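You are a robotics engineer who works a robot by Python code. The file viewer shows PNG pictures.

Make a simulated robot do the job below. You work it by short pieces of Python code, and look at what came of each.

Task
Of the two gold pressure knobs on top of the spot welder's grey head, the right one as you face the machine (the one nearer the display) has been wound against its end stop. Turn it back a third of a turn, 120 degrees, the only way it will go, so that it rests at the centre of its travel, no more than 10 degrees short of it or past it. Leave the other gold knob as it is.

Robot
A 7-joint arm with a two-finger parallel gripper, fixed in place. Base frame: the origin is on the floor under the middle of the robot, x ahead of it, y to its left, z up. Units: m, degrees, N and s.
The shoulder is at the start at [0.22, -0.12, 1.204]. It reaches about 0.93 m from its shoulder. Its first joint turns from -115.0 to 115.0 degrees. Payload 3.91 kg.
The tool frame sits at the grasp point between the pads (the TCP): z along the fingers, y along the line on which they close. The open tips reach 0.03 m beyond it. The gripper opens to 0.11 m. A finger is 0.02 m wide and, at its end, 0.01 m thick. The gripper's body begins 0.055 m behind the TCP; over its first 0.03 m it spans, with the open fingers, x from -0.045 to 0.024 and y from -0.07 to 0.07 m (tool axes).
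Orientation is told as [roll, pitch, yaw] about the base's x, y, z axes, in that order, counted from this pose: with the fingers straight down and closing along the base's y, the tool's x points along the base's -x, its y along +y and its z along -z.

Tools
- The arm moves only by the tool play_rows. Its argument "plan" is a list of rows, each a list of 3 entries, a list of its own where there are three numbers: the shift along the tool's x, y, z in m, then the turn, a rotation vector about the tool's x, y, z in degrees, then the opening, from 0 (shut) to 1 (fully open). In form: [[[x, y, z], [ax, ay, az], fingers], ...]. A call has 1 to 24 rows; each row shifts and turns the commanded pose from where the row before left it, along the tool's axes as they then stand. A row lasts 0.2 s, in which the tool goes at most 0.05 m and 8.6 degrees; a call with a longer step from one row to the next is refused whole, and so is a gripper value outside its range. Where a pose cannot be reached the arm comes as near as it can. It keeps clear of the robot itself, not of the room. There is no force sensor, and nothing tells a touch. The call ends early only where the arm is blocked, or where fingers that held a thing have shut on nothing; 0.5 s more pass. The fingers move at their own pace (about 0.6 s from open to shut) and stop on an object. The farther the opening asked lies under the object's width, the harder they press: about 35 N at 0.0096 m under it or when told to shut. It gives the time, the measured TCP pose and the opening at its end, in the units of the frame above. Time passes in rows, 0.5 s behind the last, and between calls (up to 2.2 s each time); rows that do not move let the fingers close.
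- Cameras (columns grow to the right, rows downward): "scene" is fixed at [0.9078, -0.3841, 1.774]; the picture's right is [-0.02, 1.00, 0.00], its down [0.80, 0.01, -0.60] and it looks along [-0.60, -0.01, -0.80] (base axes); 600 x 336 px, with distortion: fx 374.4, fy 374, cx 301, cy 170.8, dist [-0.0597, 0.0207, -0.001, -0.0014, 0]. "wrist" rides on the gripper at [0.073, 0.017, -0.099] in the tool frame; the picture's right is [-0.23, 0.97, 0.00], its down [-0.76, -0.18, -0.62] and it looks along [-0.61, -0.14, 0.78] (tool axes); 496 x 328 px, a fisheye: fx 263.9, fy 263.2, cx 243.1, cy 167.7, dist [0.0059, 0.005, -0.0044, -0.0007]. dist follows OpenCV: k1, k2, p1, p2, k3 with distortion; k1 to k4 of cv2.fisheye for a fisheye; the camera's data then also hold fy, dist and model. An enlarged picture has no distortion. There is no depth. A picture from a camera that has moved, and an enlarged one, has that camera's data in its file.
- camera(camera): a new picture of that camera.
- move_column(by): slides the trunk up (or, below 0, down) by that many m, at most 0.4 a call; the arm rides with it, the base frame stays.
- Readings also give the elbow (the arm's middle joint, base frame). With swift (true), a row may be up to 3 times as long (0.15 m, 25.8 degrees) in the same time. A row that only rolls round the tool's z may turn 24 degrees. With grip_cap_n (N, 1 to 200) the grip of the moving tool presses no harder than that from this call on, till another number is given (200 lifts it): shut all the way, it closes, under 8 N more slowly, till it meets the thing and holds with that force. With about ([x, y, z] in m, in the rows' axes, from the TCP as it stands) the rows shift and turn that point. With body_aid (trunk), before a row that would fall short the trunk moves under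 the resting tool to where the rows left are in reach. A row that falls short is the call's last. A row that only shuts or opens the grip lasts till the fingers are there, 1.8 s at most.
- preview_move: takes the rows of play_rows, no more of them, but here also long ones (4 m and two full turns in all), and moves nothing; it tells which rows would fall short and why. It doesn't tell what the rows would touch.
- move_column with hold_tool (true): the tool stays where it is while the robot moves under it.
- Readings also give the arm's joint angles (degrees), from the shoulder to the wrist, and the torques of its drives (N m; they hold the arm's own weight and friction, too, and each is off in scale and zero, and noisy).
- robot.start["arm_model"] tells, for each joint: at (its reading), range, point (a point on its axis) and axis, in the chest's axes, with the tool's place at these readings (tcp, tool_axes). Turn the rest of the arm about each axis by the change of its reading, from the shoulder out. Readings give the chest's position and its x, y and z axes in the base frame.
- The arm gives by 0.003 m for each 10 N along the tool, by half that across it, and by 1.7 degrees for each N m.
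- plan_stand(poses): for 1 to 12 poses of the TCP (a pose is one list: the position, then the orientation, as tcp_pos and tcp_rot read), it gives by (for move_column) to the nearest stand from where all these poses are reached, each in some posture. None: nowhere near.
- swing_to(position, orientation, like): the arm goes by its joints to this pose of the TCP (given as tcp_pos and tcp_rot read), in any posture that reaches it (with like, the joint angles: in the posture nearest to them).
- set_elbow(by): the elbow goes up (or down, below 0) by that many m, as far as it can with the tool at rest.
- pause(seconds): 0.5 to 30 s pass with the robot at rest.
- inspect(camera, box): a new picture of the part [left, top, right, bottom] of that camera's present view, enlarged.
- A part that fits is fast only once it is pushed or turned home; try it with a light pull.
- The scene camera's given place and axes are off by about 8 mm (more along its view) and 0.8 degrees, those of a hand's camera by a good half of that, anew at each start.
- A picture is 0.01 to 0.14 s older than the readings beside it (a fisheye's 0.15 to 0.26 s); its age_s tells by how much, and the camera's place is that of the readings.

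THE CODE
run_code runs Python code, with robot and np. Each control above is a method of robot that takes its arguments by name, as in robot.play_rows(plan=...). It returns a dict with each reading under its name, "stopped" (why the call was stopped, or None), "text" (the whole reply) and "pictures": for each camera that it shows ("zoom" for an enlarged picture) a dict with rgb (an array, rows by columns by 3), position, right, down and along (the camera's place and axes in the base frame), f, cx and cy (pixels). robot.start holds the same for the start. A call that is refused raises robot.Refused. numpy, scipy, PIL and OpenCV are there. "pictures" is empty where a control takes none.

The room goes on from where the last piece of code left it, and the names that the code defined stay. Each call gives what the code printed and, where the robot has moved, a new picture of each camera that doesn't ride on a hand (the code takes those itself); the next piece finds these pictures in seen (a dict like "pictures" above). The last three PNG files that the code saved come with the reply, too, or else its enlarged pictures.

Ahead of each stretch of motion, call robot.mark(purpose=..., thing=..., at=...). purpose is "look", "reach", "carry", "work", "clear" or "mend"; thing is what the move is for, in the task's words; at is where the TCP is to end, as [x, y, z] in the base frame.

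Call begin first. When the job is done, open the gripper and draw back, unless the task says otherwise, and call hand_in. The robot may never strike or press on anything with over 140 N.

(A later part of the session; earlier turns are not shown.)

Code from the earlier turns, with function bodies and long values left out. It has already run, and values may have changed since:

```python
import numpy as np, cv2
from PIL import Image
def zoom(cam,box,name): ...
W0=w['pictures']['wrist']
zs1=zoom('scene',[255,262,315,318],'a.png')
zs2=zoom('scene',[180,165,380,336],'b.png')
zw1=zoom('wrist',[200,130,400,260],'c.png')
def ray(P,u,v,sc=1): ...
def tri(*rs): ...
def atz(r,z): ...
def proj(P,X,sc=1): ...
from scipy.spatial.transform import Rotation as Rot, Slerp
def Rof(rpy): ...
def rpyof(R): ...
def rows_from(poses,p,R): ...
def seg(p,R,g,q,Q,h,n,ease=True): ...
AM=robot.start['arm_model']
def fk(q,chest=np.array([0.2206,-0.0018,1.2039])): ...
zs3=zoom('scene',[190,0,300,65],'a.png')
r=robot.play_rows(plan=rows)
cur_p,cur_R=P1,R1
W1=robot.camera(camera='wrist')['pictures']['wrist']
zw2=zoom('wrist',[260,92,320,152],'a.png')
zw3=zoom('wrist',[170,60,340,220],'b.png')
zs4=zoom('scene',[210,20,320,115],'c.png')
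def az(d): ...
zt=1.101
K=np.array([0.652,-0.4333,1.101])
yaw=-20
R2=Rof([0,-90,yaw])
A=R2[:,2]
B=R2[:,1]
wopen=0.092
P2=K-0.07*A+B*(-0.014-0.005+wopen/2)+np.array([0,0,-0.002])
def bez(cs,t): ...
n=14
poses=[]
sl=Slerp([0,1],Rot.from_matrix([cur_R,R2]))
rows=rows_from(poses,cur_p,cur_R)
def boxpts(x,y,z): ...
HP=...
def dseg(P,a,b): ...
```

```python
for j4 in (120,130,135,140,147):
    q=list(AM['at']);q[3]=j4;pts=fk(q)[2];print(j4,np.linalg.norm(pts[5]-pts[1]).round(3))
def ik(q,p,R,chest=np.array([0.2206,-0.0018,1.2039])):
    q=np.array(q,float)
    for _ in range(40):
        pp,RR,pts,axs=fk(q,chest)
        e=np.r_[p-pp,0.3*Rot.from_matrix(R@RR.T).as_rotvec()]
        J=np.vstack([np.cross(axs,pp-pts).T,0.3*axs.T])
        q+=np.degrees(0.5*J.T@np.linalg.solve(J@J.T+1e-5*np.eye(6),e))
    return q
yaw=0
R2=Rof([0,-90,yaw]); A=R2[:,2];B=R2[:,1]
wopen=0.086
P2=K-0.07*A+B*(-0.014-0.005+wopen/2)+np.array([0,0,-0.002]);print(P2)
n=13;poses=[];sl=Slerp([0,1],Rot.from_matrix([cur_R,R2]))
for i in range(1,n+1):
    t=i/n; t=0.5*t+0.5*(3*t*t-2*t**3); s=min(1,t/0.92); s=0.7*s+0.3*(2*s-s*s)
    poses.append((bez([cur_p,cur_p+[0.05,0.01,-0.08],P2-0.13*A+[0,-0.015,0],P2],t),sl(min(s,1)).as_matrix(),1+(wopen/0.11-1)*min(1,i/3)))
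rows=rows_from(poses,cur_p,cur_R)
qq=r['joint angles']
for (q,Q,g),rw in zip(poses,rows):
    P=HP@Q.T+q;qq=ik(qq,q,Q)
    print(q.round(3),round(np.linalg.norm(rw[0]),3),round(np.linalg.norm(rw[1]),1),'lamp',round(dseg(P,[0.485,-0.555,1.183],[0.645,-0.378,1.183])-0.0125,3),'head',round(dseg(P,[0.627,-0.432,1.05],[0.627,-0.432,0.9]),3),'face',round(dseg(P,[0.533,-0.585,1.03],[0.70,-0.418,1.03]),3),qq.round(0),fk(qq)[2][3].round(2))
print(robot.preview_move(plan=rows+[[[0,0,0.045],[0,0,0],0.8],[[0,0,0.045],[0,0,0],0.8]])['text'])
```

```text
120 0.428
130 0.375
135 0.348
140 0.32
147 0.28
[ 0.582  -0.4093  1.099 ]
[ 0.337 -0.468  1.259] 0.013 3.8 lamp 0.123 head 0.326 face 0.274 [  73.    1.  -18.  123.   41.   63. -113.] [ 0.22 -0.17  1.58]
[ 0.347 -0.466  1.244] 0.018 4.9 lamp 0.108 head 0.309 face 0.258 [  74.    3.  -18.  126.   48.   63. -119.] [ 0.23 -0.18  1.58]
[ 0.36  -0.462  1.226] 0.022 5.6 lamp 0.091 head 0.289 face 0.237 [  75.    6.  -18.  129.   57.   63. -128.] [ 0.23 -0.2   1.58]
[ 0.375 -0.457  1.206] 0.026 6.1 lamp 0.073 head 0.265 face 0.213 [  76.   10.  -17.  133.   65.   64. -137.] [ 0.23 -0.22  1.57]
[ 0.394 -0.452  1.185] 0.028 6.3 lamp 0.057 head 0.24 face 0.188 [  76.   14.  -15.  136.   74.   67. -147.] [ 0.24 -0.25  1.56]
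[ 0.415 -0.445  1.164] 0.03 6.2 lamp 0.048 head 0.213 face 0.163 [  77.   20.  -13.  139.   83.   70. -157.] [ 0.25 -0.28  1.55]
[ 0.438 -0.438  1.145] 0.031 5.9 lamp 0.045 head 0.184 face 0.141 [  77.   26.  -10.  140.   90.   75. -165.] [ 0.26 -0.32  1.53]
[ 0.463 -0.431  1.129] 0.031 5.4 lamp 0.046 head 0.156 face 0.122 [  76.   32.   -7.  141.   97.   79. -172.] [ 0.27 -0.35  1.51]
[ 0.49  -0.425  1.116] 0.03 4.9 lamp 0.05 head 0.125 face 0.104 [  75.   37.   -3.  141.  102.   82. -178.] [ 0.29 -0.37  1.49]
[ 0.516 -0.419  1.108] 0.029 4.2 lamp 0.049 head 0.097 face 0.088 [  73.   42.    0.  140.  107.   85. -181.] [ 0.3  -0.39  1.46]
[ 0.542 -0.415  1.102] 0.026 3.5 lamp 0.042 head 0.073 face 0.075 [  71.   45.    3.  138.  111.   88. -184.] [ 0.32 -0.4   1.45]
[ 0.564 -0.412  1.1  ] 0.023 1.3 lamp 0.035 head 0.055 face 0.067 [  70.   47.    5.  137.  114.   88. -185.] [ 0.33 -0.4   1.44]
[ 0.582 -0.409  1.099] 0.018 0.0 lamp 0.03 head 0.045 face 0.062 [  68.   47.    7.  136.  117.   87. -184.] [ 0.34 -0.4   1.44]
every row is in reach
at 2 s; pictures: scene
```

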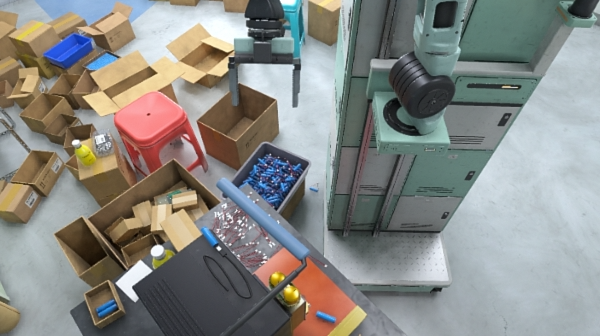

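```python
def ik7(q,p,R,j7,dz=0):
    q=np.array(q,float);q[6]=j7;chest=np.array([0.2206,-0.0018,1.2039+dz])
    for _ in range(150):
        pp,RR,pts,axs=fk(q,chest)
        e=np.r_[p-pp,0.3*Rot.from_matrix(R@RR.T).as_rotvec()]
        J=np.vstack([np.cross(axs,pp-pts).T,0.3*axs.T])[:,:6]
        q[:6]+=np.degrees(0.3*J.T@np.linalg.solve(J@J.T+1e-5*np.eye(6),e))
    return q.round(0),pts[3].round(2),pts[4].round(2),pts[5].round(2),np.linalg.norm(e).round(4)
for dz in (0,0.1,-0.1):
  for pitch in (-90,-85):
    for dx in (0,0.05,0.08):
        print(dz,pitch,dx,ik7(qq,P2+[dx,0,0],Rof([0,pitch,0]),-165,dz))
```

```text
0 -90 0 (array([  29.,   55.,  -36.,  136.,  131.,  115., -165.]), array([ 0.5, -0.3,  1.4]), array([ 0.48, -0.36,  1.3 ]), array([ 0.38, -0.41,  1.1 ]), np.float64(0.0))
0 -90 0.05 (array([  30.,   52.,  -27.,  131.,  134.,  105., -165.]), array([ 0.49, -0.3 ,  1.41]), array([ 0.49, -0.35,  1.31]), array([ 0.43, -0.41,  1.1 ]), np.float64(0.0))
0 -90 0.08 (array([  31.,   51.,  -22.,  128.,  136.,   99., -165.]), array([ 0.48, -0.3 ,  1.42]), array([ 0.49, -0.35,  1.32]), array([ 0.46, -0.41,  1.1 ]), np.float64(0.0))
0 -85 0 (array([  29.,   51.,  -36.,  136.,  128.,  108., -165.]), array([ 0.49, -0.3 ,  1.42]), array([ 0.47, -0.35,  1.32]), array([ 0.38, -0.41,  1.12]), np.float64(0.0))
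0 -85 0.05 (array([  31.,   48.,  -26.,  132.,  131.,   97., -165.]), array([ 0.47, -0.29,  1.43]), array([ 0.48, -0.35,  1.33]), array([ 0.43, -0.41,  1.12]), np.float64(0.0))
0 -85 0.08 (array([  32.,   47.,  -21.,  128.,  134.,   92., -165.]), array([ 0.47, -0.29,  1.44]), array([ 0.48, -0.35,  1.34]), array([ 0.46, -0.41,  1.12]), np.float64(0.0))
0.1 -90 0 (array([  27.,   74.,  -34.,  128.,  142.,  125., -165.]), array([ 0.55, -0.31,  1.38]), array([ 0.51, -0.36,  1.28]), array([ 0.38, -0.41,  1.1 ]), np.float64(0.0))
0.1 -90 0.05 (array([  27.,   70.,  -29.,  123.,  143.,  115., -165.]), array([ 0.54, -0.3 ,  1.4 ]), array([ 0.52, -0.36,  1.3 ]), array([ 0.43, -0.41,  1.1 ]), np.float64(0.0))
0.1 -90 0.08 (array([  27.,   69.,  -25.,  120.,  144.,  109., -165.]), array([ 0.54, -0.3 ,  1.41]), array([ 0.53, -0.35,  1.31]), array([ 0.46, -0.41,  1.1 ]), np.float64(0.0))
0.1 -85 0 (array([  26.,   72.,  -36.,  129.,  139.,  119., -165.]), array([ 0.54, -0.31,  1.4 ]), array([ 0.51, -0.36,  1.3 ]), array([ 0.38, -0.41,  1.12]), np.float64(0.0))
0.1 -85 0.05 (array([  27.,   67.,  -29.,  125.,  141.,  109., -165.]), array([ 0.54, -0.3 ,  1.42]), array([ 0.52, -0.35,  1.32]), array([ 0.43, -0.41,  1.12]), np.float64(0.0))
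0.1 -85 0.08 (array([  27.,   66.,  -26.,  122.,  142.,  103., -165.]), array([ 0.54, -0.3 ,  1.43]), array([ 0.53, -0.35,  1.33]), array([ 0.46, -0.41,  1.12]), np.float64(0.0))
-0.1 -90 0 (array([  47.,   30.,  -16.,  139.,  120.,   91., -165.]), array([ 0.36, -0.29,  1.42]), array([ 0.38, -0.35,  1.32]), array([ 0.38, -0.41,  1.1 ]), np.float64(0.0))
-0.1 -90 0.05 (array([  48.,   31.,   -7.,  134.,  125.,   84., -165.]), array([ 0.37, -0.29,  1.41]), array([ 0.4 , -0.35,  1.32]), array([ 0.43, -0.41,  1.1 ]), np.float64(0.0))
-0.1 -90 0.08 (array([  48.,   32.,   -3.,  130.,  128.,   80., -165.]), array([ 0.37, -0.3 ,  1.41]), array([ 0.42, -0.35,  1.32]), array([ 0.46, -0.41,  1.1 ]), np.float64(0.0))
-0.1 -85 0 (array([  58.,   26.,   -4.,  138.,  117.,   79., -165.]), array([ 0.32, -0.29,  1.43]), array([ 0.35, -0.35,  1.34]), array([ 0.38, -0.41,  1.12]), np.float64(0.0))
-0.1 -85 0.05 (array([  57.,   28.,    3.,  134.,  123.,   73., -165.]), array([ 0.34, -0.3 ,  1.42]), array([ 0.38, -0.35,  1.33]), array([ 0.43, -0.41,  1.12]), np.float64(0.0))
-0.1 -85 0.08 (array([  56.,   29.,    6.,  130.,  126.,   70., -165.]), array([ 0.35, -0.3 ,  1.42]), array([ 0.4 , -0.35,  1.33]), array([ 0.46, -0.41,  1.12]), np.float64(0.0))
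at 2 s; pictures: none, as the robot has not moved
```

```python
def mkpath(p0,Ra,g0,p1,Rb,g1,n=12):
    poses=[];sl=Slerp([0,1],Rot.from_matrix([Ra,Rb]))
    for i in range(1,n+1):
        t=i/n; t=0.5*t+0.5*(3*t*t-2*t**3); s=min(1,t/0.92); s=0.7*s+0.3*(2*s-s*s)
        poses.append((bez([p0,p0+[0.07,0.0,-0.03],p1+[-0.10,-0.02,0],p1],t),sl(min(s,1)).as_matrix(),g0+(g1-g0)*min(1,i/3)))
    return poses
for dz in (-0.12,-0.15):
    R2=Rof([0,-88,0])
    p0=cur_p+[0,0,dz];ch=np.array([0.2206,-0.0018,1.2039+dz])
    poses=mkpath(p0,cur_R,1,P2,R2,wopen/0.11);rows=rows_from(poses,p0,cur_R)
    qq=r['joint angles']
    for (q,Q,g),rw in zip(poses,rows):
        P=HP@Q.T+q;qq=ik(qq,q,Q,ch)
        print(q.round(3),round(np.linalg.norm(rw[0]),3),round(np.linalg.norm(rw[1]),1),'lamp',round(dseg(P,[0.485,-0.555,1.183],[0.645,-0.378,1.183])-0.0125,3),'head',round(dseg(P,[0.627,-0.432,1.05],[0.627,-0.432,0.9]),3),'face',round(dseg(P,[0.533,-0.585,1.06],[0.70,-0.418,1.06]),3),qq.round(0),fk(qq,ch)[2][3].round(2))
    print(ik7(qq,P2+[0.08,0,0],R2,-160,dz))
```

```text
[ 0.341 -0.47   1.145] 0.012 4.0 lamp 0.119 head 0.272 face 0.185 [  73.    1.  -18.  122.   41.   64. -111.] [ 0.22 -0.17  1.47]
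[ 0.356 -0.468  1.14 ] 0.016 5.2 lamp 0.107 head 0.255 face 0.169 [  73.    2.  -17.  124.   48.   64. -116.] [ 0.22 -0.17  1.46]
[ 0.374 -0.465  1.133] 0.02 6.0 lamp 0.093 head 0.235 face 0.151 [  73.    4.  -17.  127.   56.   64. -123.] [ 0.23 -0.18  1.46]
[ 0.396 -0.461  1.126] 0.023 6.4 lamp 0.08 head 0.212 face 0.133 [  73.    6.  -16.  130.   64.   66. -129.] [ 0.23 -0.2   1.46]
[ 0.419 -0.455  1.119] 0.025 6.5 lamp 0.071 head 0.188 face 0.115 [  73.    8.  -15.  133.   73.   67. -136.] [ 0.24 -0.21  1.46]
[ 0.445 -0.447  1.113] 0.027 6.4 lamp 0.066 head 0.164 face 0.099 [  72.   11.  -13.  135.   82.   70. -143.] [ 0.25 -0.22  1.45]
[ 0.471 -0.439  1.108] 0.028 5.9 lamp 0.056 head 0.14 face 0.085 [  71.   14.  -10.  137.   90.   72. -149.] [ 0.26 -0.24  1.45]
[ 0.498 -0.431  1.104] 0.028 5.3 lamp 0.049 head 0.116 face 0.071 [  69.   17.   -8.  139.   98.   75. -155.] [ 0.27 -0.26  1.44]
[ 0.523 -0.424  1.101] 0.027 4.6 lamp 0.042 head 0.09 face 0.058 [  67.   20.   -5.  140.  105.   78. -159.] [ 0.28 -0.27  1.43]
[ 0.547 -0.417  1.1  ] 0.024 3.8 lamp 0.037 head 0.068 face 0.048 [  66.   22.   -2.  140.  110.   80. -163.] [ 0.29 -0.28  1.42]
[ 0.567 -0.413  1.099] 0.021 1.8 lamp 0.032 head 0.053 face 0.039 [  64.   24.   -0.  139.  114.   81. -164.] [ 0.3  -0.29  1.42]
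[ 0.582 -0.409  1.099] 0.016 0.0 lamp 0.028 head 0.044 face 0.034 [  62.   24.    1.  138.  117.   80. -164.] [ 0.31 -0.29  1.42]
(array([  43.,   28.,   -8.,  130.,  127.,   77., -160.]), array([ 0.37, -0.27,  1.4 ]), array([ 0.41, -0.33,  1.32]), array([ 0.46, -0.41,  1.11]), np.float64(0.0))
[ 0.341 -0.47   1.116] 0.012 4.0 lamp 0.125 head 0.265 face 0.176 [  73.    1.  -18.  122.   41.   64. -111.] [ 0.22 -0.17  1.44]
[ 0.356 -0.468  1.111] 0.016 5.2 lamp 0.117 head 0.248 face 0.161 [  73.    2.  -17.  124.   48.   64. -116.] [ 0.22 -0.17  1.43]
[ 0.374 -0.465  1.106] 0.019 6.0 lamp 0.107 head 0.228 face 0.143 [  73.    4.  -17.  126.   56.   65. -122.] [ 0.23 -0.18  1.43]
[ 0.396 -0.461  1.102] 0.022 6.4 lamp 0.094 head 0.206 face 0.125 [  73.    5.  -16.  129.   64.   66. -128.] [ 0.23 -0.19  1.43]
[ 0.419 -0.455  1.1  ] 0.025 6.5 lamp 0.081 head 0.183 face 0.108 [  72.    7.  -15.  132.   72.   68. -134.] [ 0.24 -0.2   1.43]
[ 0.445 -0.447  1.098] 0.027 6.4 lamp 0.069 head 0.159 face 0.095 [  72.    9.  -13.  134.   81.   70. -140.] [ 0.24 -0.21  1.43]
[ 0.471 -0.439  1.098] 0.028 5.9 lamp 0.059 head 0.137 face 0.082 [  70.   11.  -11.  136.   89.   72. -145.] [ 0.25 -0.22  1.42]
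[ 0.498 -0.431  1.098] 0.028 5.3 lamp 0.051 head 0.114 face 0.069 [  69.   13.   -8.  138.   97.   74. -150.] [ 0.26 -0.24  1.42]
[ 0.523 -0.424  1.098] 0.027 4.6 lamp 0.044 head 0.089 face 0.057 [  67.   15.   -6.  139.  104.   77. -154.] [ 0.27 -0.25  1.41]
[ 0.547 -0.417  1.099] 0.024 3.8 lamp 0.037 head 0.068 face 0.047 [  65.   18.   -3.  139.  109.   79. -157.] [ 0.28 -0.26  1.41]
[ 0.567 -0.413  1.099] 0.021 1.8 lamp 0.032 head 0.053 face 0.039 [  63.   19.   -1.  139.  113.   79. -159.] [ 0.29 -0.26  1.4 ]
[ 0.582 -0.409  1.099] 0.016 0.0 lamp 0.028 head 0.044 face 0.034 [  61.   19.   -0.  138.  116.   77. -159.] [ 0.3  -0.26  1.4 ]
(array([  58.,   23.,    8.,  130.,  125.,   69., -160.]), array([ 0.32, -0.27,  1.39]), array([ 0.38, -0.34,  1.31]), array([ 0.46, -0.41,  1.11]), np.float64(0.0))
at 2 s; pictures: none, as the robot has not moved
```

```python
robot.mark(purpose='reach',thing='right gold pressure knob',at=P2.round(4).tolist())
r=robot.move_column(by=-0.14);print(r['text'])
p0=np.array(r['tcp_pos']);Ra=Rof(r['tcp_rot'])
poses=mkpath(p0,Ra,1,P2,R2,wopen/0.11);rows=rows_from(poses,p0,Ra)
pv=robot.preview_move(plan=rows+[[[0,0,0.045],[0,0,0],0.8],[[0,0,0.045],[0,0,0],0.8]])['text'];print(pv)
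if r['stopped'] is None and pv.startswith('every'):
    r=robot.play_rows(plan=rows);print(r['text'])
    W2=robot.camera(camera='wrist')['pictures']['wrist']
    Image.fromarray(W2['rgb']).resize((1488,984),Image.LANCZOS).save('w.png')
    zs5=zoom('scene',[240,200,370,320],'a.png')
```

```text
clock: 4.6
tcp_pos: [0.3307, -0.4703, 1.1285]
tcp_rot: [-0.3, -31.8, 0.1]
width: 0.11
joint angles: [68.9, -0.1, -20.8, 120.9, 36.1, 63.8, -107.4]
joint torques: [0.1, -9.38, -0.28, -4.11, 0.41, 0.29, -0.04]
elbow: [0.2208, -0.1594, 1.4435]
trunk travel left (down, up): [-0.639, 0.351]
chest position: [0.2219, -0.0012, 1.0631]
chest axes: [[1.0, 0.0, -0.0004], [0.0, 1.0, 0.0008], [0.0004, -0.0008, 1.0]]
every row is in reach
clock: 7.5
tcp_pos: [0.5835, -0.4104, 1.0986]
tcp_rot: [6.0, -88.0, -5.9]
width: 0.0859
joint angles: [61.9, 20.8, 0.4, 137.7, 116.0, 78.0, -160.7]
joint torques: [0.24, -15.98, -0.04, -2.15, 0.25, 1.52, 0.03]
elbow: [0.3021, -0.2724, 1.4052]
joints allow a turn about the tool's z of: [340.0, -10.0]
trunk travel left (down, up): [-0.639, 0.351]
chest position: [0.2221, -0.0013, 1.0635]
chest axes: [[1.0, -0.0001, -0.0007], [0.0001, 1.0, 0.0009], [0.0007, -0.0009, 1.0]]
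a.png (332, 600, 3) {'position': array([ 0.9078, -0.3841,  1.774 ]), 'right': array([-0.0169,  0.9999,  0.    ]), 'down': array([ 0.7983,  0.0135, -0.6022]), 'along': array([-0.6021, -0.0102, -0.7984]), 'f': 1017.8, 'cx': 288.5, 'cy': -79.5, 'age_s': 0.041}
at 7 s; pictures: scene, w.png, a.png
```

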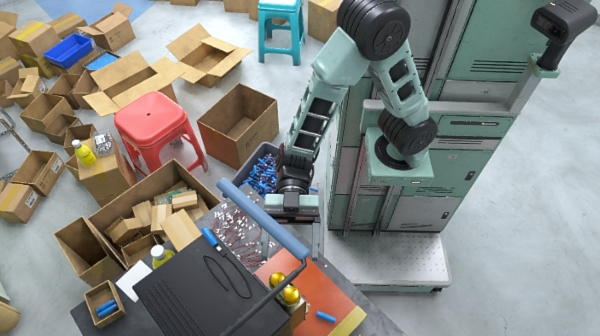

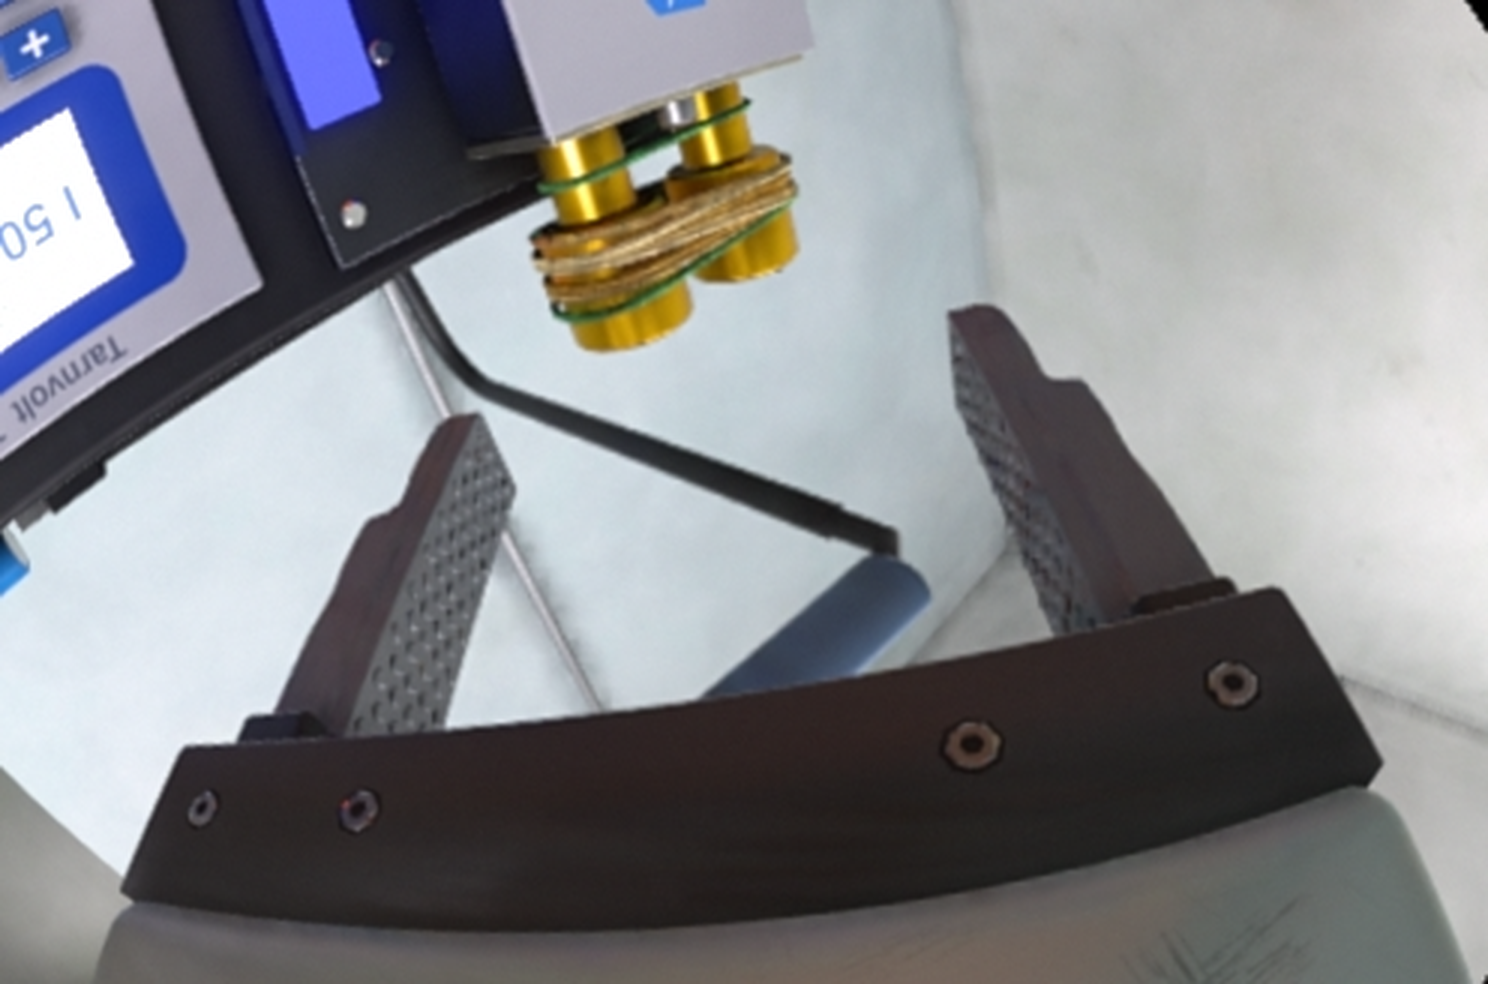

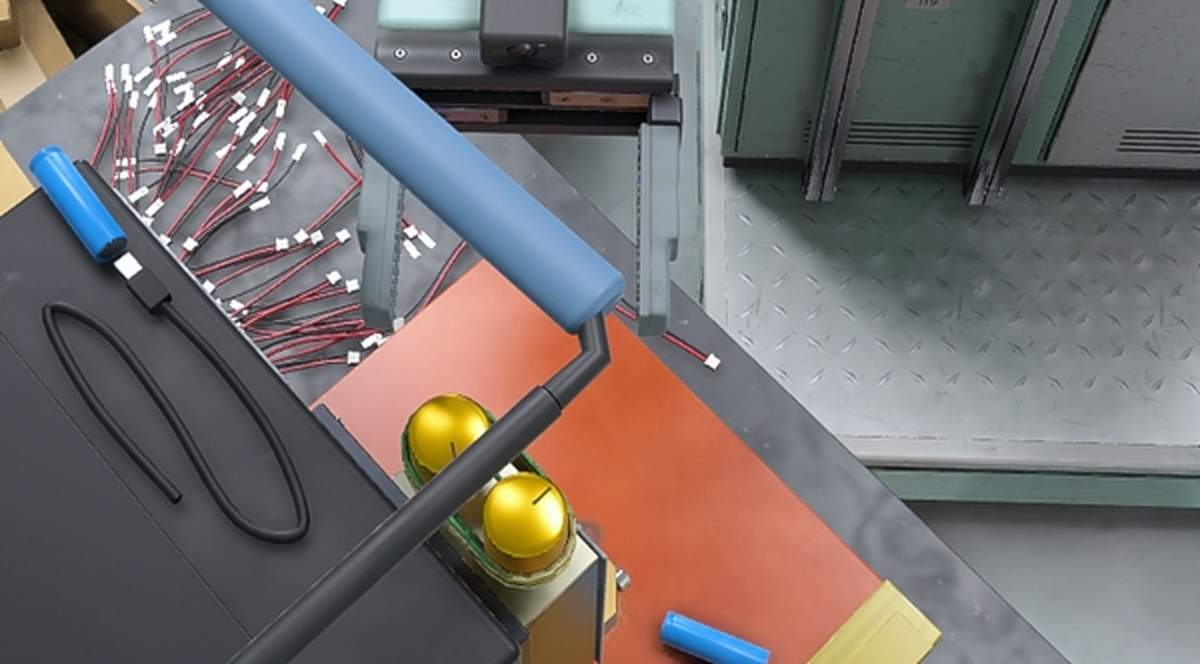

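```python
r2=r
zw4=zoom('wrist',[165,10,285,130],'a.png')
zw5=zoom('wrist',[115,80,365,250],'b.png')
zs6=zoom('scene',[255,248,330,305],'c.png')
```

```text
a.png (496, 496, 3) {'position': array([ 0.4819, -0.3941,  1.0283]), 'right': array([0.0064, 0.9733, 0.2292]), 'down': array([-0.5963, -0.1803,  0.7822]), 'along': array([ 0.8028, -0.1417,  0.5792]), 'f': 885.3, 'cx': 321.4, 'cy': 623.8, 'age_s': 0.228}
b.png (496, 496, 3) {'position': array([ 0.4819, -0.3941,  1.0283]), 'right': array([0.0064, 0.9733, 0.2292]), 'down': array([-0.5963, -0.1803,  0.7822]), 'along': array([ 0.8028, -0.1417,  0.5792]), 'f': 464.9, 'cx': 255.0, 'cy': 253.6, 'age_s': 0.228}
c.png (332, 600, 3) {'position': array([ 0.9078, -0.3841,  1.774 ]), 'right': array([-0.0169,  0.9999,  0.    ]), 'down': array([ 0.7983,  0.0135, -0.6022]), 'along': array([-0.6021, -0.0102, -0.7984]), 'f': 2139.3, 'cx': 348.6, 'cy': -443.2, 'age_s': 0.041}
at 7 s; pictures: a.png, b.png, c.png
```

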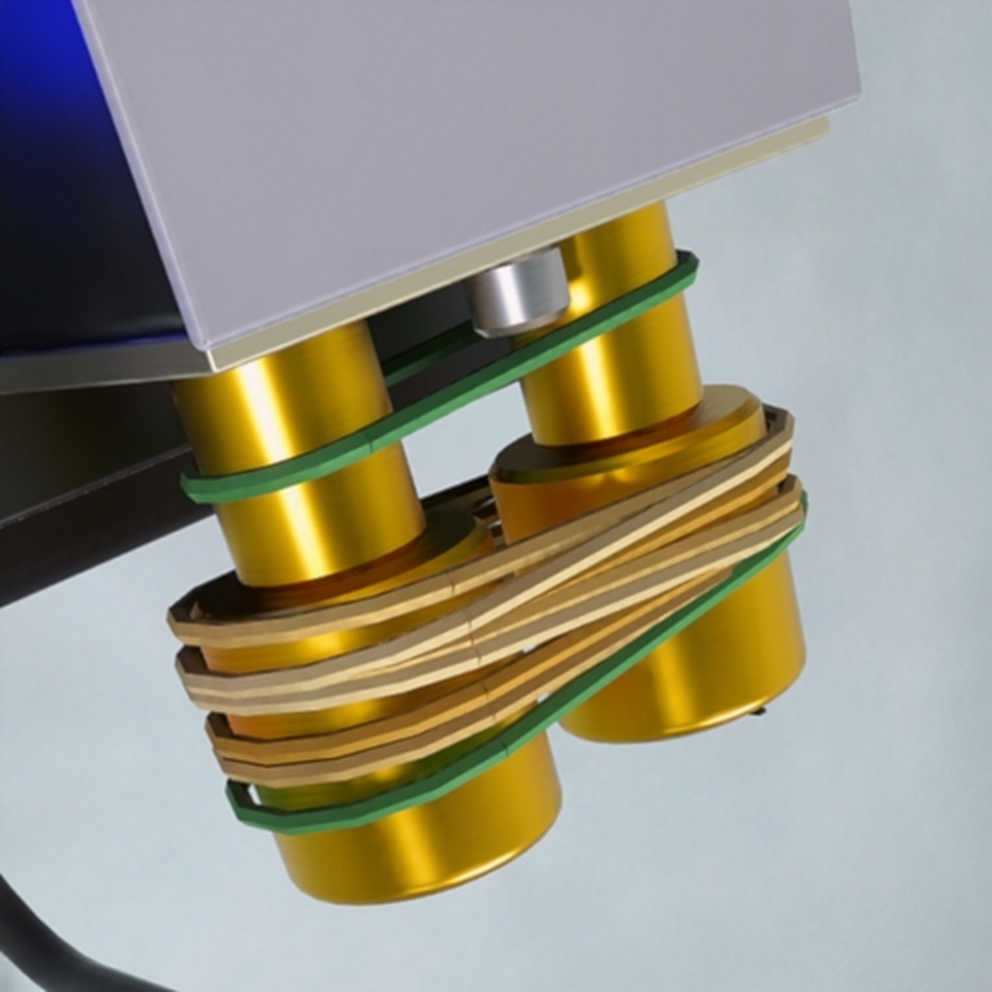

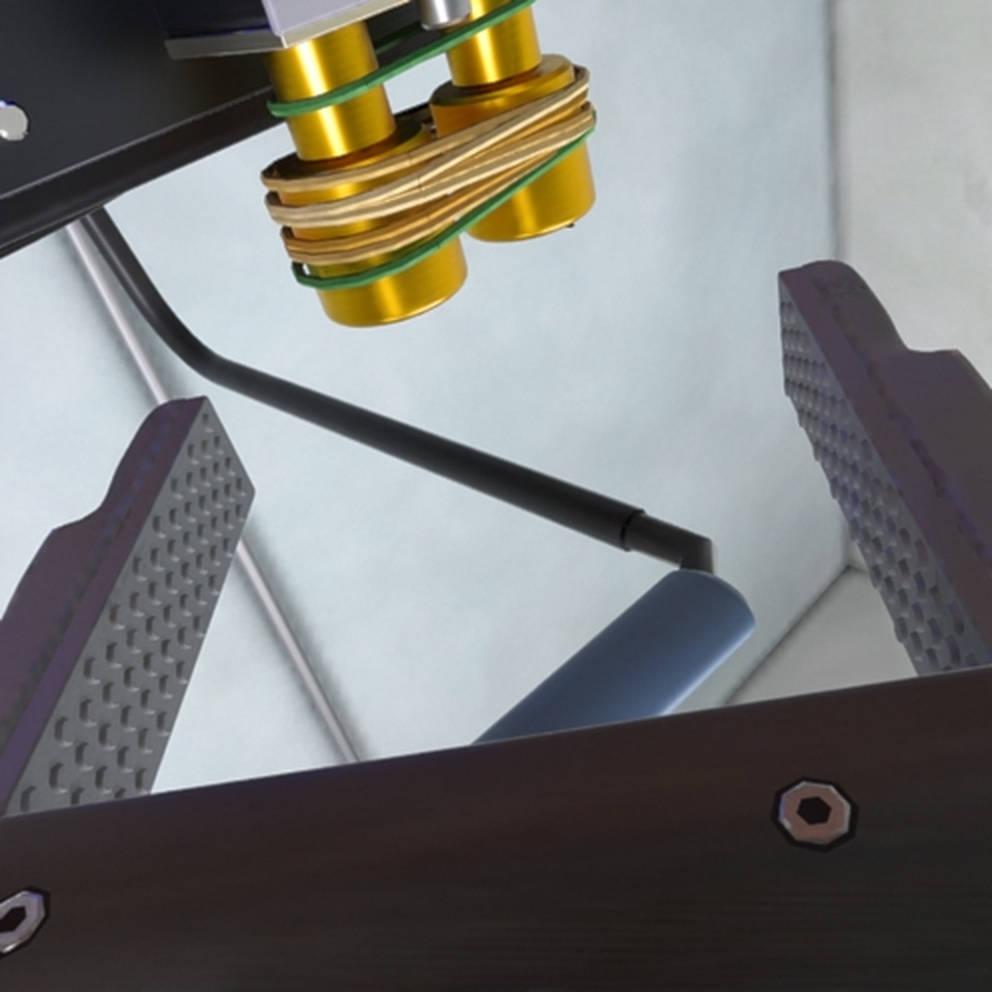

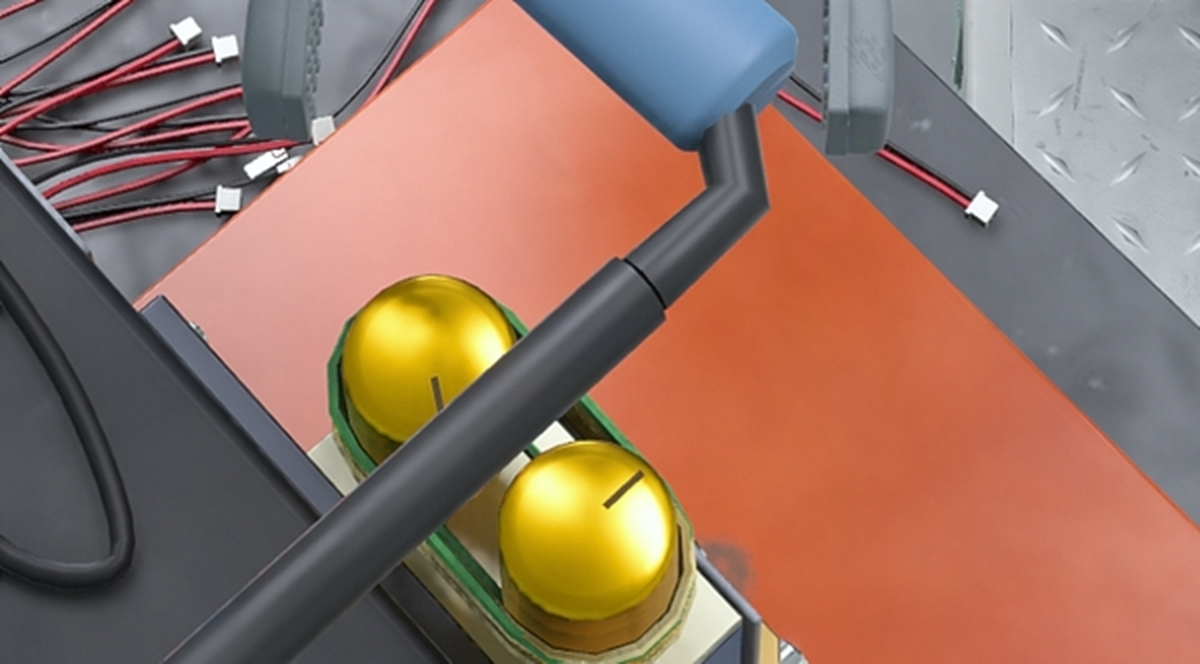

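```python
from scipy.optimize import least_squares
T0=(np.array([0.1748,-0.528,1.2696]),Rof([0.1,0,0]),0.11)
T1=(np.array([0.3315,-0.4693,1.269]),Rof([-0.3,-31.8,0.1]),0.11)
T2=(np.array(r2['tcp_pos']),Rof(r2['tcp_rot']),r2['width'])
def isscene(P): return P['position'][2]>1.7
def corr(P,x):
    d=x[:6] if isscene(P) else x[6:12]
    C=np.stack([P['right'],P['down'],P['along']],1);Q=dict(P)
    Q['position']=P['position']+C@d[:3];C=C@Rot.from_rotvec(d[3:]).as_matrix()
    Q['right'],Q['down'],Q['along']=C.T;return Q
fo=[(zw5,2,T2,1,-1,204,397),(zw5,2,T2,-1,-1,255,491),(zw5,2,T2,1,1,779,272),(zw5,2,T2,-1,1,785,393),
(zw1,2,T0,1,1,623,45),(zw1,2,T0,-1,1,624,188),(W1,3,T1,1,-1,427,427),(W1,3,T1,-1,-1,464,499),
(zs6,2,T2,1,-1,311,141),(zs6,2,T2,-1,-1,302,98),(zs6,2,T2,1,1,826,154),(zs6,2,T2,-1,1,828,112),
(zs4,2,T1,-1,-1,412,601),(zs4,2,T1,-1,1,794,611),(zs3,2,T0,-1,-1,376,587),(zs3,2,T0,-1,1,857,596)]
so={'FR':[(zw2,345,238),(zw4,216,371)],'FL':[(zw2,733,364),(zw4,829,132),(zs1,832,465)],'BR':[(zw2,165,385),(zw5,169,57),(zs1,390,296)],
'collar':[(zs1,729,124),(zw3,805,709),(zw5,634,530)],'m2o':[(zs1,730,316),(zw2,690,689),(zw4,760,712)],'m2i':[(zs1,693,350),(zw2,643,716)],
'm1i':[(zs1,518,219),(zw2,423,691)],'usb':[(zs2,366,320),(zw3,224,385)],'cab':[(zs2,401,484),(zw3,380,479)],'mat':[(zs2,615,315),(zw1,472,137)],
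'stain':[(zs1,815,405),(zw1,553,349)],'DRY':[(zw1,312,572),(zw3,196,78)],'scr':[(zw1,451,560),(zw3,444,53)],'scr2':[(zw3,492,351),(zw5,10,120)],
'plateFL':[(zw2,755,347),(zw4,861,95)]}
X0=np.array([tri(*[ray(P,u,v,2) for P,u,v in o])[0] for o in so.values()])
def res(x):
    e=list(x[:3]/[.008,.008,.012])+list(x[3:6]/np.radians(.8))+list(x[6:9]/[.004,.004,.006])+list(x[9:12]/np.radians(.45))
    hx,ztip,dy=x[12:15];e+=[(hx-.009)/.002,(ztip-.03)/.001,(dy-0.0005)/.001]
    for P,sc,T,sx,sy,u,v in fo:
        X=T[0]+T[1]@[sx*hx,sy*(T[2]/2+dy),ztip];Q=corr(P,x)
        sg=np.hypot(2,0.0005*P['f']*sc/np.linalg.norm(X-P['position']))
        e+=list((proj(Q,X,sc)[0]-[u,v])/sg)
    for X,o in zip(x[15:].reshape(-1,3),so.values()):
        for P,u,v in o:
            sg=np.hypot(2,0.0005*P['f']*2/np.linalg.norm(X-P['position']))
            e+=list((proj(corr(P,x),X,2)[0]-[u,v])/sg)
    return np.array(e)
sol=least_squares(res,np.r_[np.zeros(12),.009,.03,0.0005,X0.ravel()],x_scale=0.001,loss='soft_l1');xc=sol.x
print(xc[:15].round(4),np.sqrt(np.mean(res(xc)**2)),np.abs(res(xc)).max())
for k,X in zip(so,xc[15:].reshape(-1,3)):print(k,X.round(4))
rim={'zs':(zs6,[(343,362),(430,275),(370,298),(490,297),(368,421),(400,441),(513,335)]),'zw2':(zw2,[(299,684),(330,715),(380,723),(440,715),(500,683),(522,645)]),'zw4':(zw4,[(300,886),(330,901),(375,906),(440,896),(500,870),(545,835),(562,800)])}
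def rres(k):
    e=[]
    th=np.linspace(0,2*np.pi,1440);C=np.stack([k[0]+k[3]*np.cos(th),k[1]+k[3]*np.sin(th),k[2]+0*th],1)
    for P,pts in rim.values():
        uv=proj(corr(P,xc),C,2).astype(np.float32)
        e+=[cv2.pointPolygonTest(uv,(float(a),float(b)),True) for a,b in pts]
    return e
ks=least_squares(rres,[0.652,-0.433,1.099,0.014],x_scale=0.001,diff_step=1e-4);print('knob',ks.x.round(4),np.round(ks.fun,1))
kk=ks.x
# green band's top edge on the -y side
for u,v in [(238,822),(275,835),(320,831),(420,806)]:
    o,d=ray(corr(zw4,xc),u,v,2);ts=np.linspace(.1,.25,3000);Pp=o+ts[:,None]*d;rr=np.linalg.norm(Pp[:,:2]-kk[:2],axis=1)
    i=np.argmax(rr<0.0165) if rr.min()<0.0165 else rr.argmin();print('band',Pp[i].round(4),az(Pp[i]-kk[:3]),rr.min().round(4))
# lower and upper edge of the right finger's pad, tool frame
for u,v in [(204,397),(150,490),(75,650),(5,805),(255,491),(200,640),(152,785)]:
    o,d=ray(corr(zw5,xc),u,v,2);o=T2[1].T@(o-T2[0]);d=T2[1].T@d;print('pad',(o+d*(-T2[2]/2-xc[14]-o[1])/d[1]).round(4))
print(T2[1].round(4))
```

```text
[ 0.0034  0.0004  0.0012 -0.0026 -0.0063 -0.0121  0.0036 -0.0025  0.0023
  0.0047  0.0015 -0.0075  0.0097  0.0299  0.0009] 1.4002189304703092 12.914315231086208
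FR [ 0.6281 -0.4285  1.0457]
FL [ 0.6779 -0.3786  1.0453]
BR [ 0.6525 -0.4543  1.0461]
collar [ 0.6726 -0.3942  1.1779]
m2o [ 0.6712 -0.3947  1.0954]
m2i [ 0.6767 -0.4005  1.0958]
m1i [ 0.6567 -0.4292  1.096 ]
usb [ 0.5835 -0.5568  1.0702]
cab [ 0.6693 -0.5256  1.0669]
mat [ 0.4365 -0.4224  0.7748]
stain [ 0.5865 -0.3822  0.7969]
DRY [ 0.5504 -0.5493  0.9802]
scr [ 0.6134 -0.4757  0.9328]
scr2 [ 0.6333 -0.4744  1.0465]
plateFL [ 0.678  -0.3752  1.0432]
knob [ 0.6536 -0.4298  1.0942  0.0142] [-3.5 -3.9 -7.   0.2  0.8  2.4  3.8 -4.1 -0.  -1.5 -2.7  1.   1.   8.
  5.3  0.2 -3.1 -1.3  1.5 -2.7]
band [ 0.6482 -0.4457  1.0863] -108.7 0.0168
band [ 0.641  -0.4403  1.0857] -140.3 0.0139
band [ 0.6381 -0.4352  1.0852] -160.6 0.0096
band [ 0.6377 -0.4255  1.0848] 165.0 0.0006
pad [ 0.0097 -0.0439  0.0285]
pad [ 0.0109 -0.0439  0.003 ]
pad [ 0.0101 -0.0439 -0.0251]
pad [ 0.0092 -0.0439 -0.0442]
pad [-0.0102 -0.0439  0.0298]
pad [-0.01   -0.0439 -0.005 ]
pad [-0.0108 -0.0439 -0.0282]
[[-0.0347 -0.0017  0.9994]
 [ 0.0036  1.      0.0018]
 [-0.9994  0.0036 -0.0347]]
at 7 s; pictures: none, as the robot has not moved
```

```python
e=res(xc)[15:].reshape(-1,2);names=[('f',)+f[3:] for f in fo]+[(k,u,v) for k,o in so.items() for P,u,v in o]
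for n_,ee in zip(names,e):
    if np.abs(ee).max()>1.3: print(n_,ee.round(1))
bad={n_[0] for n_,ee in zip(names,e) if np.abs(ee).max()>4 and n_[0]!='f'}
so={k:o for k,o in so.items() if k not in bad}
X0=np.array([tri(*[ray(P,u,v,2) for P,u,v in o])[0] for o in so.values()])
sol=least_squares(res,np.r_[xc[:15],X0.ravel()],x_scale=0.001,loss='soft_l1');xc=sol.x
print(xc[:15].round(4),np.sqrt(np.mean(res(xc)**2)),np.abs(res(xc)).max())
ks=least_squares(rres,kk,x_scale=0.001,diff_step=1e-4);kk=ks.x;print('knob',kk.round(4),np.round(ks.fun,1))
for u,v in [(238,822),(275,835),(320,831)]:
    o,d=ray(corr(zw4,xc),u,v,2);ts=np.linspace(.1,.25,3000);Pp=o+ts[:,None]*d;rr=np.linalg.norm(Pp[:,:2]-kk[:2],axis=1)
    i=np.argmax(rr<0.0165) if rr.min()<0.0165 else rr.argmin();print('band',Pp[i].round(4))
def topview(P,name,z=None,half=0.05,N=1000,c=None):
    z=kk[2]+0.0015 if z is None else z; c=kk[:2]+[0.008,0.008] if c is None else c
    g=np.linspace(-half,half,N);Y,X=np.meshgrid(g+c[1],g+c[0])
    uv=proj(corr(P,xc),np.stack([X.ravel(),Y.ravel(),np.full(N*N,z)],1)).reshape(N,N,2).astype(np.float32)
    im=cv2.remap(P['rgb'],uv[...,0],uv[...,1],cv2.INTER_CUBIC);Image.fromarray(im).save(name);return im
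tv0=topview(zs6,'t.png')
```

```text
('f', 1, -1, 204, 397) [ 0.6 -1.3]
('f', 1, 1, 779, 272) [-1.4  1.6]
('f', -1, 1, 785, 393) [-1.5 -0.3]
('f', 1, 1, 623, 45) [ 2.1 -1.1]
('f', -1, 1, 624, 188) [ 1.5 -0.7]
('FR', 345, 238) [1.6 0.2]
('BR', 165, 385) [ 1.3 -0.7]
('collar', 634, 530) [-0.2  2.1]
('mat', 615, 315) [12.9 -0.1]
('stain', 553, 349) [ 1.9 -0.3]
('scr2', 492, 351) [1.6 0.5]
[ 0.0071 -0.0002  0.0017 -0.0035 -0.0111 -0.0109  0.0037 -0.0024  0.0021
  0.005   0.0015 -0.0078  0.0097  0.0299  0.001 ] 0.7039434031349743 2.0495854753644007
knob [ 0.6535 -0.4297  1.0942  0.0142] [-3.4 -3.7 -6.9  0.4  0.8  2.2  3.8 -3.9  0.1 -1.5 -2.7  1.   0.7  7.6
  5.1  0.1 -3.1 -1.2  1.7 -2.6]
band [ 0.6481 -0.4457  1.0863]
band [ 0.6409 -0.4403  1.0857]
band [ 0.638  -0.4352  1.0852]
at 7 s; pictures: t.png
```

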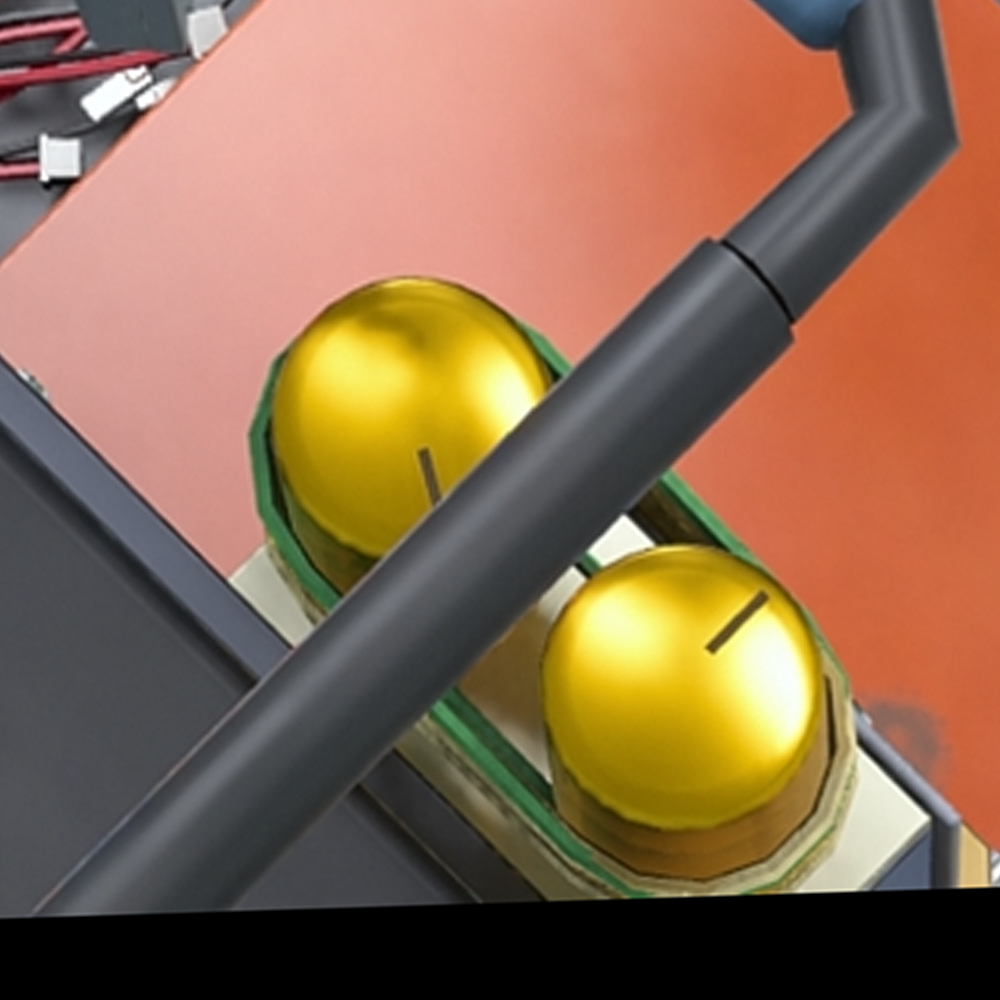

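```python
P3=np.array([0.6325,-0.4048,1.0988])
d=T2[1].T@(P3-T2[0]);g=wopen/0.11
robot.mark(purpose='reach',thing='right gold pressure knob',at=P3.tolist())
r=robot.play_rows(plan=[[(d*f).tolist(),[0,0,0],g] for f in (0.25,0.33,0.27,0.15)]);print(r['text']);r3=r
def look(r):
    global zS,zW
    zS=robot.inspect(camera='scene',box=[250,255,325,312])['pictures']['zoom'];tv=topview(zS,'t.png')
    zW=robot.inspect(camera='wrist',box=[125,60,305,240])['pictures']['zoom'];Image.fromarray(zW['rgb']).resize((992,992),Image.LANCZOS).save('a.png')
    R=Rof(r['tcp_rot']);k=R.T@(kk[:3]-r['tcp_pos']);print('knob in tool',k.round(4),'gap',round(k[1]-0.0141+r['width']/2,4));return tv
tv=look(r)
```

```text
clock: 8.7
tcp_pos: [0.6314, -0.4032, 1.1002]
tcp_rot: [6.3, -88.0, -6.0]
width: 0.0859
joint angles: [56.8, 22.2, 3.1, 134.2, 122.5, 73.6, -160.7]
joint torques: [0.17, -15.92, 0.27, -2.73, 0.28, 1.55, -0.04]
elbow: [0.3192, -0.2661, 1.4029]
joints allow a turn about the tool's z of: [360.0, -10.0]
trunk travel left (down, up): [-0.639, 0.351]
chest position: [0.2222, -0.0013, 1.0635]
chest axes: [[1.0, 0.0, -0.0007], [0.0, 1.0, 0.0009], [0.0007, -0.0009, 1.0]]
knob in tool [ 0.0052 -0.0267  0.0222] gap 0.0022
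at 9 s; pictures: scene, t.png, a.png
```

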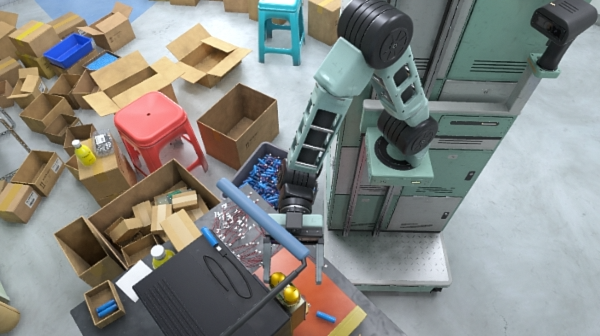

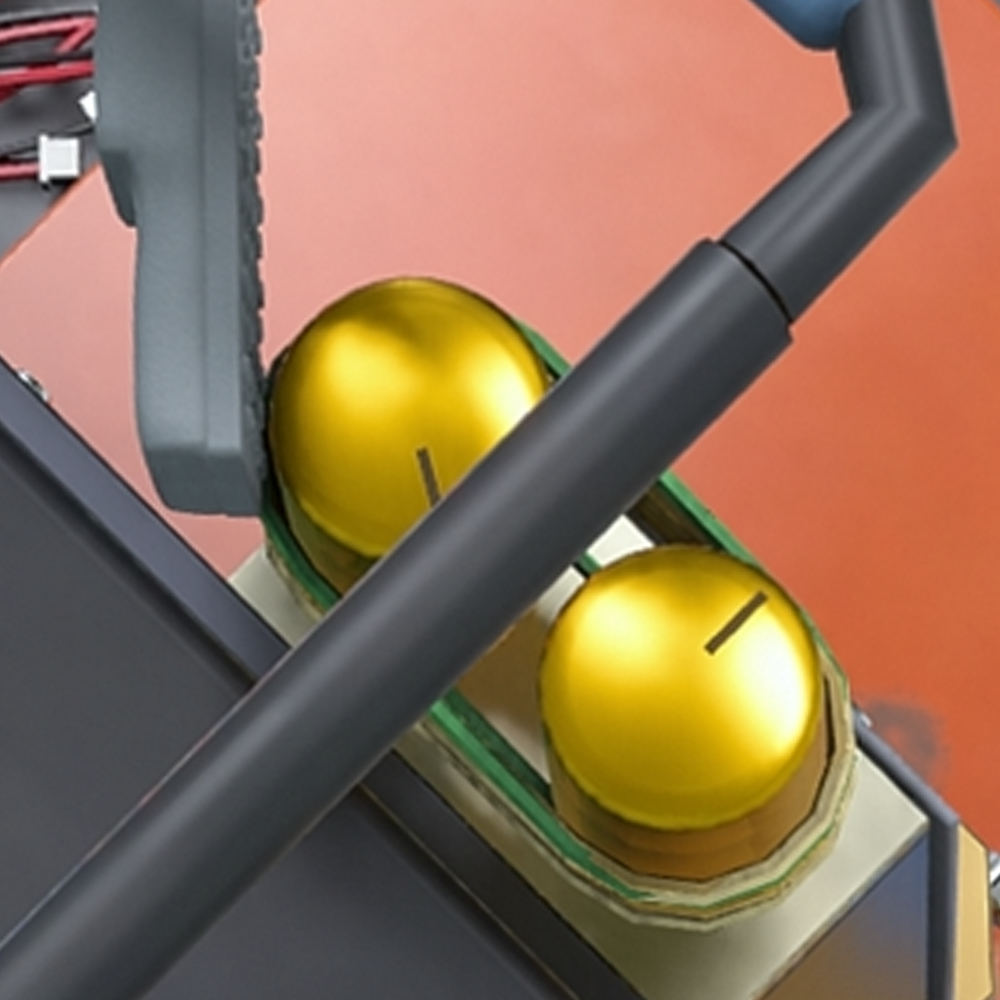

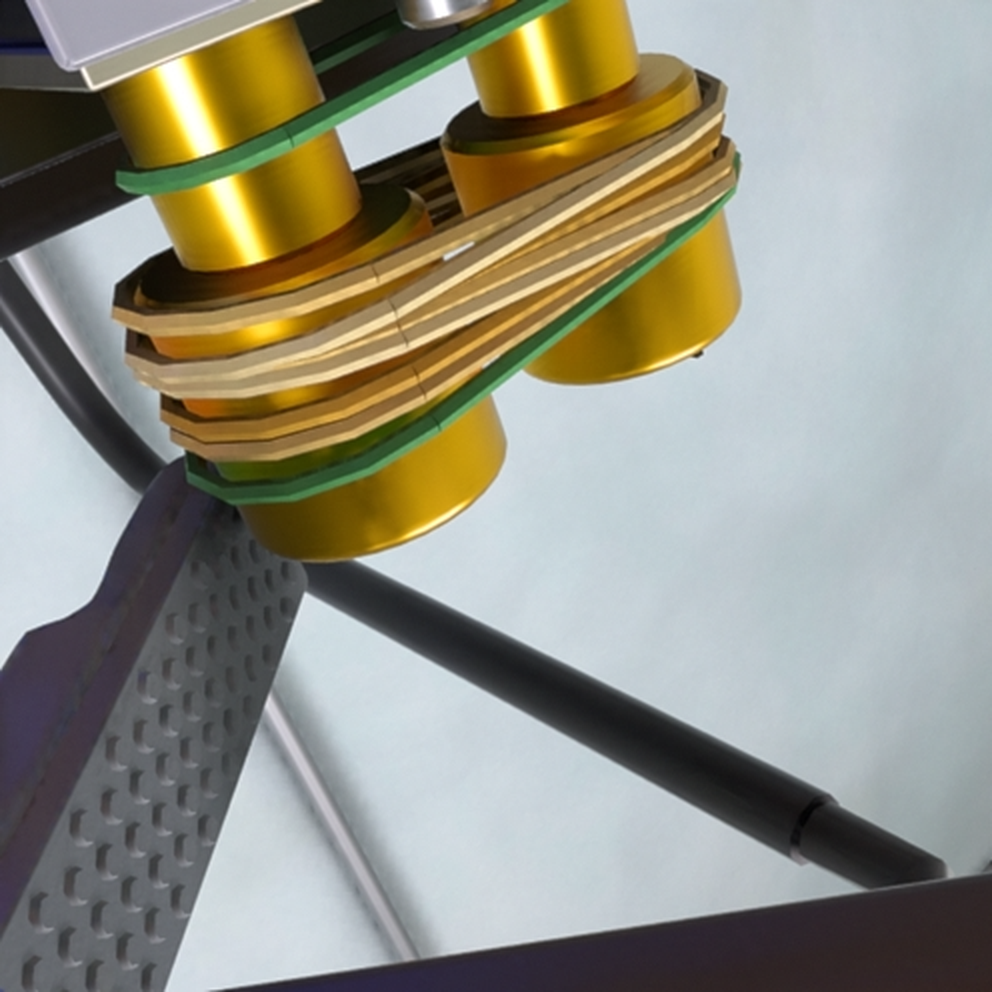

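```python
g=0.0775/0.11
robot.mark(purpose='work',thing='right gold pressure knob',at=[0.661,-0.404,1.098])
r=robot.play_rows(plan=[[[0.0008,0,0],[0,0,0],g],[[0,0,0],[0,0,0],g]],grip_cap_n=15);print(r['text']);r4=r
if r['stopped'] is None:
    r=robot.play_rows(plan=[[[0,0,s],[0,0,0],g] for s in (0.002,0.003,0.004,0.004,0.003)]);print(r['text']);r5=r
tv=look(r)
```

```text
clock: 9.7
tcp_pos: [0.6324, -0.4053, 1.0993]
tcp_rot: [2.7, -88.0, -3.0]
width: 0.0794
joint angles: [56.7, 22.3, 3.0, 134.1, 123.0, 73.6, -161.0]
joint torques: [-0.8, -16.73, 1.42, -1.56, -0.67, 1.69, 0.17]
elbow: [0.3195, -0.2702, 1.4041]
joints allow a turn about the tool's z of: [360.0, -10.0]
trunk travel left (down, up): [-0.639, 0.351]
chest position: [0.2222, -0.0016, 1.0635]
chest axes: [[1.0, -0.0001, -0.0007], [0.0001, 1.0, 0.0012], [0.0007, -0.0012, 1.0]]
clock: 11.2
tcp_pos: [0.6449, -0.4065, 1.0992]
tcp_rot: [-1.8, -88.3, 0.9]
width: 0.0779
joint angles: [55.3, 23.1, 3.6, 132.9, 125.4, 72.5, -161.6]
joint torques: [-3.57, -17.0, 4.94, -1.39, -1.3, 2.43, 0.19]
elbow: [0.3279, -0.2702, 1.4026]
joints allow a turn about the tool's z of: [360.0, -10.0]
trunk travel left (down, up): [-0.639, 0.351]
chest position: [0.2198, -0.0019, 1.0631]
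chest axes: [[1.0, -0.0001, -0.0006], [0.0001, 1.0, 0.0014], [0.0006, -0.0014, 1.0]]
knob in tool [ 0.0048 -0.0231  0.0092] gap 0.0018
at 11 s; pictures: scene, t.png, a.png
```

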